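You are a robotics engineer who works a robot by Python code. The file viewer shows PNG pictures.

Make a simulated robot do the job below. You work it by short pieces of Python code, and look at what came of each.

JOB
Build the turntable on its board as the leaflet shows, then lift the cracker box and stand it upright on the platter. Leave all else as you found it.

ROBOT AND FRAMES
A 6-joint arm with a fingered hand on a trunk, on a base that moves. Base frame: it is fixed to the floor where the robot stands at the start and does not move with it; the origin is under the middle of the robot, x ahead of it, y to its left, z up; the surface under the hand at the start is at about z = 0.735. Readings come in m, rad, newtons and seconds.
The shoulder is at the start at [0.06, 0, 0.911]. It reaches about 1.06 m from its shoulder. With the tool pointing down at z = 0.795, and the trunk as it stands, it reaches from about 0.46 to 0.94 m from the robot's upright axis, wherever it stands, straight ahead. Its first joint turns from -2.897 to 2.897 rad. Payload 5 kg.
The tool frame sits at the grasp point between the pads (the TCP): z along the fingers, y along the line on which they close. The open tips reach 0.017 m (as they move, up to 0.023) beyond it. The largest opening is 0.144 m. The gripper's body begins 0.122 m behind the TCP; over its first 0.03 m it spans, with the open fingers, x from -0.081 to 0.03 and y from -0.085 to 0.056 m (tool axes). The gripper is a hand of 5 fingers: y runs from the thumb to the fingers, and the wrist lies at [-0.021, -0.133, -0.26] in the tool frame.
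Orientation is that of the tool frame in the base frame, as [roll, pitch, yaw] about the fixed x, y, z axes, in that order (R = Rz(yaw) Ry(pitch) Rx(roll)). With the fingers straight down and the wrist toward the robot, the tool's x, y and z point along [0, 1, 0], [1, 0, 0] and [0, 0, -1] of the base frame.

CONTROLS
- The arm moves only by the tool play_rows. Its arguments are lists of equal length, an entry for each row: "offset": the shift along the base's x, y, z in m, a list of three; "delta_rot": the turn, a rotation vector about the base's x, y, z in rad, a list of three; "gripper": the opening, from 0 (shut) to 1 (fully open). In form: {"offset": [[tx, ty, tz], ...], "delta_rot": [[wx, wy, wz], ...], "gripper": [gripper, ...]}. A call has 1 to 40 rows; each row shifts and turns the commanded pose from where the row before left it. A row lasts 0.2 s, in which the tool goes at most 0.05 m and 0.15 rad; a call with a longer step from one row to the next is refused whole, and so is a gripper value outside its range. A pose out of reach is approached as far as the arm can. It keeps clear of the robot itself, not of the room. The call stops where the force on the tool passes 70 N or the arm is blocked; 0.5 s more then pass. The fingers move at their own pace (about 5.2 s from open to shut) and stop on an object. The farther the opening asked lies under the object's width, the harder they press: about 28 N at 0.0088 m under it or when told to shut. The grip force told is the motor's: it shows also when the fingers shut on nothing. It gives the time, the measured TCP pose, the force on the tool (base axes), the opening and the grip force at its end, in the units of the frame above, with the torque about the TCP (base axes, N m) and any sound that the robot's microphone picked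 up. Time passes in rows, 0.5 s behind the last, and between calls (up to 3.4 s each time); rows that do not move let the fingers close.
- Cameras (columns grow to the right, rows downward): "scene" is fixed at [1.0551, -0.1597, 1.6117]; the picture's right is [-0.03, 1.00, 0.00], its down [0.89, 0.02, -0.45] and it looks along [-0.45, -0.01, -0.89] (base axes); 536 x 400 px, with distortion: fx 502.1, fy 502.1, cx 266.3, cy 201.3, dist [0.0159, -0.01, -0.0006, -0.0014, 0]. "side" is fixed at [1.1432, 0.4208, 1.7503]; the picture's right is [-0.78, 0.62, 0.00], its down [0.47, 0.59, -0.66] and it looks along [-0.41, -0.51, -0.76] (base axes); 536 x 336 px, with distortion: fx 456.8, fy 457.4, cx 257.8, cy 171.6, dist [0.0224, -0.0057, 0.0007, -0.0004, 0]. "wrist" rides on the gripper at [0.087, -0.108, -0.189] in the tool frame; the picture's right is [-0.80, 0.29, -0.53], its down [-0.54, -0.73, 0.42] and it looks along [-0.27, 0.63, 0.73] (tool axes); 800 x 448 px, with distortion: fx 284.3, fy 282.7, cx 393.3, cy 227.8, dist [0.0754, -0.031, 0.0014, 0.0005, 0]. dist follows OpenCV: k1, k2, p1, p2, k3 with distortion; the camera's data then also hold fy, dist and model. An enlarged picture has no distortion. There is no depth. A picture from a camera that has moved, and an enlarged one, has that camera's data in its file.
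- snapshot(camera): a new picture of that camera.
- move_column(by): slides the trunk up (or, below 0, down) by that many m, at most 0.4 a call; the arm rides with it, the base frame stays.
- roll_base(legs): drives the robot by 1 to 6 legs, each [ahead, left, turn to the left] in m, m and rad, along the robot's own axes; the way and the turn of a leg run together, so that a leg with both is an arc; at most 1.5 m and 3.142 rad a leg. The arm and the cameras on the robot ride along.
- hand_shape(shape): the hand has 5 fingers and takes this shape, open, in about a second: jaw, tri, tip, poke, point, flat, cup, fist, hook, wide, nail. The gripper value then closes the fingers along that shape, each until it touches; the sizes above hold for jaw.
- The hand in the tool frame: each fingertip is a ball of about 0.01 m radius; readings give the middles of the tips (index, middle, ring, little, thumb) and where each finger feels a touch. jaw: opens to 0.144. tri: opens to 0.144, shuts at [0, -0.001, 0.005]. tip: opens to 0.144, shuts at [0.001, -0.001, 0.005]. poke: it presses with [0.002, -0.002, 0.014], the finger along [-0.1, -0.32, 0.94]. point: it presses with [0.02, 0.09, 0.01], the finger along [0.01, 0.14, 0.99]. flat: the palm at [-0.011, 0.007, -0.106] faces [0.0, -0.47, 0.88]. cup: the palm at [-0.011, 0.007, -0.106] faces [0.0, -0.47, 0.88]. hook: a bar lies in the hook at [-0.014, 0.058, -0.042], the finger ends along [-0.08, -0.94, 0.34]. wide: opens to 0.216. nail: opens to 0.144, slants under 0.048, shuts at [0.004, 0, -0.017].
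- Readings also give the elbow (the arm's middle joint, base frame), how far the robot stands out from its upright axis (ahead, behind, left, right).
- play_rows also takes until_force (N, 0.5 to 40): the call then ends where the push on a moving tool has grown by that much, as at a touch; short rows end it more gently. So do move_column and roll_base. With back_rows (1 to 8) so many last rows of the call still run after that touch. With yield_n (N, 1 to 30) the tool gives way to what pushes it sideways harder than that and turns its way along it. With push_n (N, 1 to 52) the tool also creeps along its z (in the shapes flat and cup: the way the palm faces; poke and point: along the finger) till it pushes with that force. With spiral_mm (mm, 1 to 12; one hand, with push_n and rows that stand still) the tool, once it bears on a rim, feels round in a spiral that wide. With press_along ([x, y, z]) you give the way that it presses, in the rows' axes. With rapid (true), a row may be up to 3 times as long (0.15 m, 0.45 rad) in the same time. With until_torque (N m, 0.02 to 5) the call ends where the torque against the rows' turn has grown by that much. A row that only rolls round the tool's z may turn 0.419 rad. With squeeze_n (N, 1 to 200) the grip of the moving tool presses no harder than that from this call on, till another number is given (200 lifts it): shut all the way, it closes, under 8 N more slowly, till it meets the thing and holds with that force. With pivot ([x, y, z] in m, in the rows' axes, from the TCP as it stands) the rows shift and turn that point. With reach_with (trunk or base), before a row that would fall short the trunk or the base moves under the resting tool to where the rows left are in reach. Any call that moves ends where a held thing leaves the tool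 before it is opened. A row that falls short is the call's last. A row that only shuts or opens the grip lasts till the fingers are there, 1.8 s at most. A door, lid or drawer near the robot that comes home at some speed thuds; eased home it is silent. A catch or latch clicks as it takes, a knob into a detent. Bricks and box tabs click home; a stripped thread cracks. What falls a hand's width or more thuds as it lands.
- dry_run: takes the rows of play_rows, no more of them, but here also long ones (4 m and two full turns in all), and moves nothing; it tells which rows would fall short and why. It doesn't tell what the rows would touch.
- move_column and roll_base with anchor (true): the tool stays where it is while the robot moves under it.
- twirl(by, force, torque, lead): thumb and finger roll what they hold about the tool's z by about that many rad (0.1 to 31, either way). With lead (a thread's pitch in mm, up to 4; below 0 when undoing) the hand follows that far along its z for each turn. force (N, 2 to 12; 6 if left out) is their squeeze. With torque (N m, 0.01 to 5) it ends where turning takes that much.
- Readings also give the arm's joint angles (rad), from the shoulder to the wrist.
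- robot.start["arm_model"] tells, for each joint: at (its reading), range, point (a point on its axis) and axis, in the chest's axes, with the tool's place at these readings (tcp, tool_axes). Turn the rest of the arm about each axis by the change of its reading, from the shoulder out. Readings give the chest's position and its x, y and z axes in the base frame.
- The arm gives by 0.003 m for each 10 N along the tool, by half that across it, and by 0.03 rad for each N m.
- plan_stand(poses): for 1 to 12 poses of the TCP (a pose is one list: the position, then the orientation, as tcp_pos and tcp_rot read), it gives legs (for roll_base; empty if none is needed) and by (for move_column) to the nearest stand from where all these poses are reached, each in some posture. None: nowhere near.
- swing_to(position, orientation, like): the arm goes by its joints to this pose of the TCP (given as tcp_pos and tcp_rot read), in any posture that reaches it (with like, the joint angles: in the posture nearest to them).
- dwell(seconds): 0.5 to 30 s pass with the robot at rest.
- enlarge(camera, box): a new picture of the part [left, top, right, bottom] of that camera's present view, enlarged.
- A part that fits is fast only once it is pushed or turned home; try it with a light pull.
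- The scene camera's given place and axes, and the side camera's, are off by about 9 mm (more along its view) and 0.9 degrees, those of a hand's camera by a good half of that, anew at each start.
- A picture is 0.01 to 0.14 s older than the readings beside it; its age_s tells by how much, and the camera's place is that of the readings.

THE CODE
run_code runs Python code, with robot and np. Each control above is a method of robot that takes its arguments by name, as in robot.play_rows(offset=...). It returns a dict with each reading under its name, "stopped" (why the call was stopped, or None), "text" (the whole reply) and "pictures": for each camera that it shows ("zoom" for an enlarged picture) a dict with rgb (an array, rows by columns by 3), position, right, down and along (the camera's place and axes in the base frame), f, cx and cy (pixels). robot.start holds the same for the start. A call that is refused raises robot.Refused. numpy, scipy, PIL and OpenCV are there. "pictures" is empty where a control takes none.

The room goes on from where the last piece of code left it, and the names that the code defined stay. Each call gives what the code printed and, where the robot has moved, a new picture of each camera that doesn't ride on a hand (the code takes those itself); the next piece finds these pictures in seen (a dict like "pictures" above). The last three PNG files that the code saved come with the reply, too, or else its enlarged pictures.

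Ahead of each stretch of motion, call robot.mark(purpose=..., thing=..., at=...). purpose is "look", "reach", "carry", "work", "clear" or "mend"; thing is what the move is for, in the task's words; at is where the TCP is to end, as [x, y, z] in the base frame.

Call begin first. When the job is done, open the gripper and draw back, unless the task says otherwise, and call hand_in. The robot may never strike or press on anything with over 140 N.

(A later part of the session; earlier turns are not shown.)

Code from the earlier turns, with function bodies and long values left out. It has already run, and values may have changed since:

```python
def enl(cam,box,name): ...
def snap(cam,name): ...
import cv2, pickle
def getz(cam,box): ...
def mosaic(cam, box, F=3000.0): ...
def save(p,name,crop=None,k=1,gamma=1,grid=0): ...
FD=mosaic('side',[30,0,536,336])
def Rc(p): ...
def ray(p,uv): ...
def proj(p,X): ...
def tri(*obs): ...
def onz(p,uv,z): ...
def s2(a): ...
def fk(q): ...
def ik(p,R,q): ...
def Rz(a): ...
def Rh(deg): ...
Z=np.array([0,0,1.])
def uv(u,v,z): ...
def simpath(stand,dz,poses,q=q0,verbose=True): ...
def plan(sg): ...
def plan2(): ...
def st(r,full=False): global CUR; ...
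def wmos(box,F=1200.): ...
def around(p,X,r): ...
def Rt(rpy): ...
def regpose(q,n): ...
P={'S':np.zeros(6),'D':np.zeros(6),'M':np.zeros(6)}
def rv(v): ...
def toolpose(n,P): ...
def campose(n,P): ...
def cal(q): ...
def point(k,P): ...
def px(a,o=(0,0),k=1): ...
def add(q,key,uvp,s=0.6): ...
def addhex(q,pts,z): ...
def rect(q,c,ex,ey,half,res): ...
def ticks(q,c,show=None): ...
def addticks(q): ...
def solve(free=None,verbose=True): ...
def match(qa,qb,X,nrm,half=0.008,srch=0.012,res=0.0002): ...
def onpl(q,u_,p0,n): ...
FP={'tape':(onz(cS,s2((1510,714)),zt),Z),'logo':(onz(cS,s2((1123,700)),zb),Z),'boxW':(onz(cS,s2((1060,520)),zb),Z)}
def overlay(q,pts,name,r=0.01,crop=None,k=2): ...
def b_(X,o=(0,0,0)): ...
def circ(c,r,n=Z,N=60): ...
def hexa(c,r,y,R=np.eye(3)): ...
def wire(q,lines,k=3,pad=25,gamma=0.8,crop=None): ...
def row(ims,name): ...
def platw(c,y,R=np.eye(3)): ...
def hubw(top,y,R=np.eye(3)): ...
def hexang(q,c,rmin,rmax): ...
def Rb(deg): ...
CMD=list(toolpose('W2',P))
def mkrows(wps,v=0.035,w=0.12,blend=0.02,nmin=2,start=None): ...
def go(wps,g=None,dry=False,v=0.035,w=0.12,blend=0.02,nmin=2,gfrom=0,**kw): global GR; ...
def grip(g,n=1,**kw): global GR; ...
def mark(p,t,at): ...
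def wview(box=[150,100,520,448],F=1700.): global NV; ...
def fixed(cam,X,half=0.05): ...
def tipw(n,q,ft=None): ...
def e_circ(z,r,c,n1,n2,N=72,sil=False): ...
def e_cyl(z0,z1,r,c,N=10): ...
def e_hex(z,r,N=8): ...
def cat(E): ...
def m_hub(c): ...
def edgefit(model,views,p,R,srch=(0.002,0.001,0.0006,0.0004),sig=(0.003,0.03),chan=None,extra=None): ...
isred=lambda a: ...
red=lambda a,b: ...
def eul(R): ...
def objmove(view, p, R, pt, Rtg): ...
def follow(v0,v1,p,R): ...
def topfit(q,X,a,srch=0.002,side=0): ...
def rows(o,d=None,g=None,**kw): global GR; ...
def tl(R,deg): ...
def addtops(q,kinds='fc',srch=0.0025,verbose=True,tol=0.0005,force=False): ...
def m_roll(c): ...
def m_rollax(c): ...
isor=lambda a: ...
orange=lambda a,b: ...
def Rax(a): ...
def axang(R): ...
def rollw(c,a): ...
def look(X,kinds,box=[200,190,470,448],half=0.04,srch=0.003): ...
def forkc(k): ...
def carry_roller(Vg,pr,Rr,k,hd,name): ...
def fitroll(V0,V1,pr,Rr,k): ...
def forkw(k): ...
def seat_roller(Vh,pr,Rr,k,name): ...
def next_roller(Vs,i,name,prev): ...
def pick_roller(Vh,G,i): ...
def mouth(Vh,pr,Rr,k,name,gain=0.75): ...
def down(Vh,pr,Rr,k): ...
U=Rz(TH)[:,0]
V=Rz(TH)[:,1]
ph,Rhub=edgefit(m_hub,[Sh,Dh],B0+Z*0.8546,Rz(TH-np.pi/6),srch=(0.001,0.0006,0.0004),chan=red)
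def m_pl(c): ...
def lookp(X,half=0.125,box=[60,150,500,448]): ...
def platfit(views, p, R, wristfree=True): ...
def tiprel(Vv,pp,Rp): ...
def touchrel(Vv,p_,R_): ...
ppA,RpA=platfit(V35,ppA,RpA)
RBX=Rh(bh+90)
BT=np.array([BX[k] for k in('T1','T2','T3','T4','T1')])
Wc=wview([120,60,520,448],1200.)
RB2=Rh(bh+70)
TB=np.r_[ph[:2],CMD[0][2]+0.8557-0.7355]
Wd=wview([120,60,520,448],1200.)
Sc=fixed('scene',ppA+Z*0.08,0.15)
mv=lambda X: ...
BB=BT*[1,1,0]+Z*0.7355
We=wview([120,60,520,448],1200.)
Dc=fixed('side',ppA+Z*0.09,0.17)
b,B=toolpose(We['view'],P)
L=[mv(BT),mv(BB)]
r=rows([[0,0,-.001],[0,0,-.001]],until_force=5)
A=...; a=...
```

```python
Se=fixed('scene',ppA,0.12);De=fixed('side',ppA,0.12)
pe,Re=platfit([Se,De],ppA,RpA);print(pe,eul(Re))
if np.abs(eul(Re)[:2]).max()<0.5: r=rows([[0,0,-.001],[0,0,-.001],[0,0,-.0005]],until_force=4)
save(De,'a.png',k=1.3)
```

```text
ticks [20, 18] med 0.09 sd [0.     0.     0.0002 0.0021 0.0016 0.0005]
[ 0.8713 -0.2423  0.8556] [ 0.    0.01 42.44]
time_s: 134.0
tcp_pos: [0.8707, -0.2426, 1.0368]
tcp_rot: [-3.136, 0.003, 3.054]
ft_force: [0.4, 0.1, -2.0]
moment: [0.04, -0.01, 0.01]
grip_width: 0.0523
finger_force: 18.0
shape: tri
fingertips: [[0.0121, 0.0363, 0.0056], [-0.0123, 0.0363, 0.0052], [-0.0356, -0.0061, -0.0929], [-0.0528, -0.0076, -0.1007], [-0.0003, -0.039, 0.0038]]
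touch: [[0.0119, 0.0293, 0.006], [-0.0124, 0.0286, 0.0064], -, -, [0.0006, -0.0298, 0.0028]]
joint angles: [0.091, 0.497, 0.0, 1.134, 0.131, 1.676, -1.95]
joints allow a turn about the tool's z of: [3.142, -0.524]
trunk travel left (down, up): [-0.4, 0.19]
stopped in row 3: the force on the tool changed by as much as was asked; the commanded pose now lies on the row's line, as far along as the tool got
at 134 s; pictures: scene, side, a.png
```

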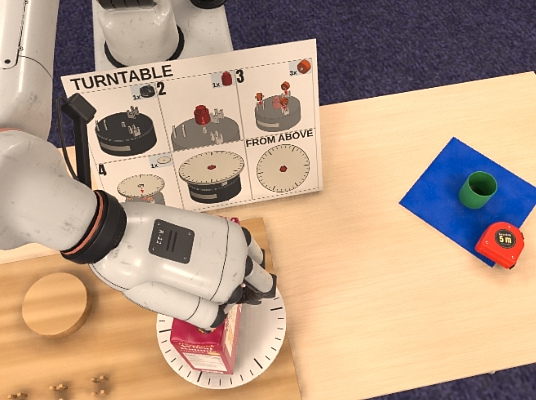

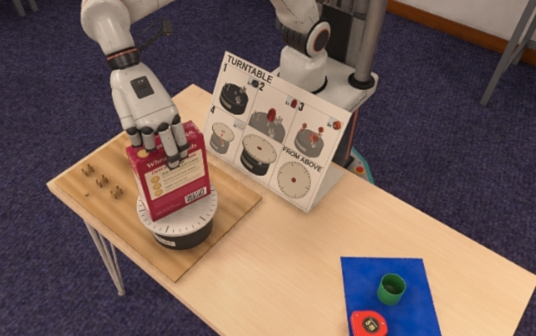

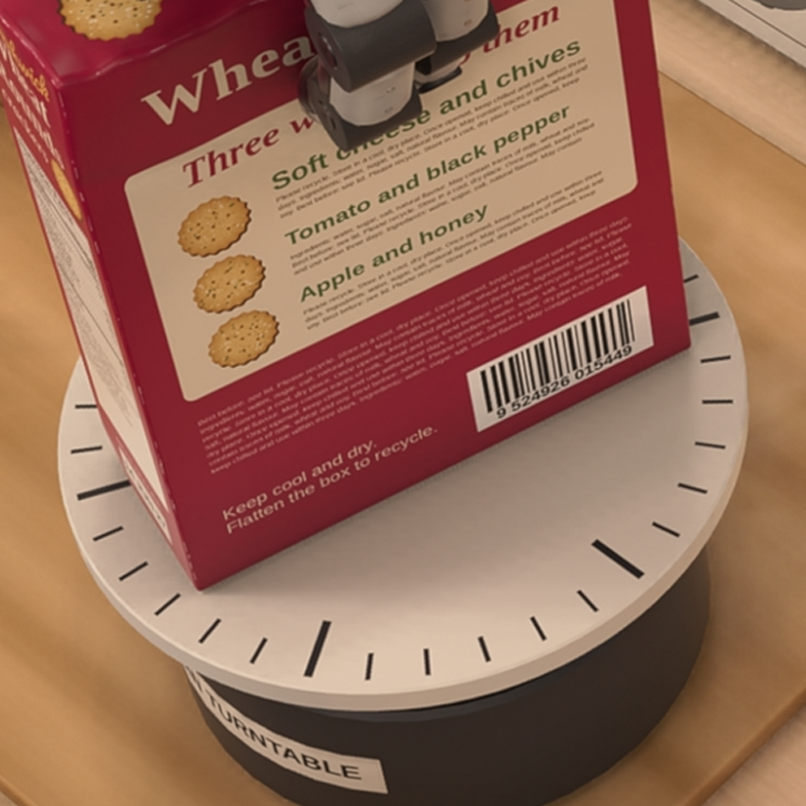

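```python
a,A=CMD[0].copy(),CMD[1].copy();end=a+Z*0.11-U*0.10-V*0.14
mark('clear','cracker box',end)
wp=[(a+Z*0.085,A),(end,Rb(50))]
o,d=mkrows(wp,0.025,0.1,0.025);t=robot.dry_run(offset=o.tolist(),delta_rot=d.tolist(),gripper=[1]*len(o))['text'];assert t.startswith('every row'),t
grip(0.6,n=1)
go(wp,g=1.0,v=0.025,w=0.1,blend=0.025)
Se=fixed('scene',ppA+Z*0.06,0.16);De=fixed('side',ppA+Z*0.05,0.2)
pe,Re=platfit([Se,De],ppA,RpA);print(pe,eul(Re))
row([cv2.resize(Se['rgb'],None,fx=0.7,fy=0.7),cv2.resize(De['rgb'],None,fx=0.8,fy=0.8)],'a.png')
for n_ in ('tape','l2','l3'):
    X=P['p'+n_];q=fixed('side',X,0.04);u_,s=match(FD,q,X,FP[n_][1],half=0.012,srch=0.012,res=0.0003);print(n_,round(s,2),None if u_ is None else (u_-proj(cal(q),X)).round(1))
```

```text
time_s: 135.7
tcp_pos: [0.8708, -0.2427, 1.0367]
tcp_rot: [-3.136, 0.003, 3.054]
ft_force: [0.4, -0.4, 0.0]
mean force: [0.21, 0.11, -0.26]
moment: [0.0, -0.03, 0.04]
grip_width: 0.0877
finger_force: 0.0
shape: tri
fingertips: [[0.0126, 0.0537, 0.0063], [-0.0121, 0.0528, 0.0058], [-0.035, -0.0082, -0.0794], [-0.052, -0.0109, -0.0896], [-0.0001, -0.0547, 0.0043]]
joint angles: [0.091, 0.497, 0.0, 1.133, 0.131, 1.674, -1.95]
joints allow a turn about the tool's z of: [3.142, -0.524]
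trunk travel left (down, up): [-0.4, 0.19]
time_s: 139.2
tcp_pos: [0.8032, -0.4003, 1.1443]
tcp_rot: [3.14, 0.0, 2.657]
ft_force: [0.5, -1.8, 0.0]
moment: [-0.02, 0.01, 0.0]
grip_width: 0.1367
finger_force: 0.0
shape: tri
fingertips: [[0.0112, 0.0774, 0.0059], [-0.0126, 0.0816, 0.0048], [-0.0353, -0.0099, -0.0793], [-0.0504, -0.0124, -0.0884], [-0.0007, -0.0834, 0.0036]]
joint angles: [0.372, 0.148, 0.0, 1.346, 0.086, 1.73, -1.796]
joints allow a turn about the tool's z of: [2.793, -0.698]
trunk travel left (down, up): [-0.4, 0.19]
rows 14 cmd [ 0.8033 -0.4009  1.1468] err [-0.0001  0.0006 -0.0025] [ 0.0014 -0.0007 -0.004 ]
ticks [27, 18] med 0.26 sd [0.     0.     0.0001 0.0016 0.0013 0.0004]
[ 0.8713 -0.2423  0.8554] [ 0.05 -0.09 42.42]
tape 1.0 [-0.   0.2]
l2 1.0 [0.  0.1]
l3 1.0 [ 0.1 -0.1]
at 146 s; pictures: scene, side, a.png
```

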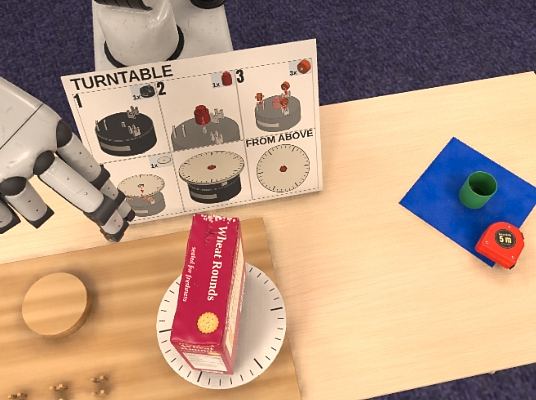

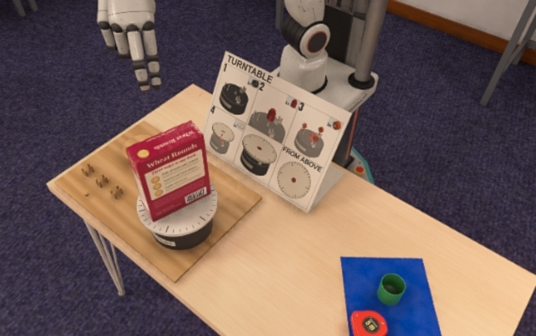

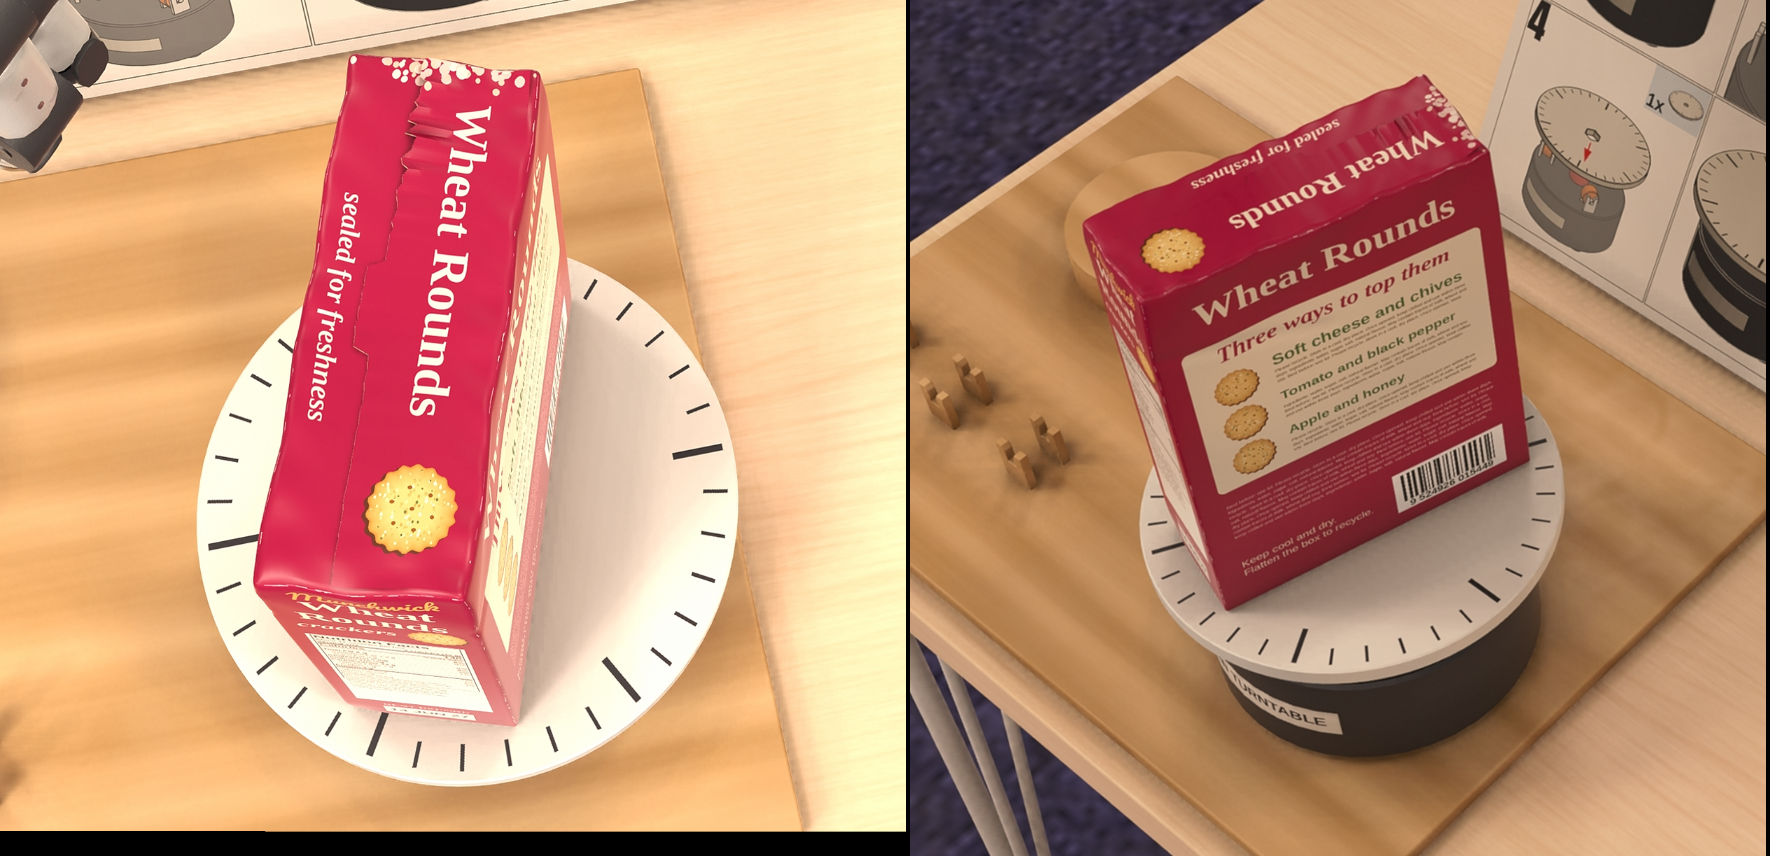

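Request:
hand_in()

```text
Handed in.
```

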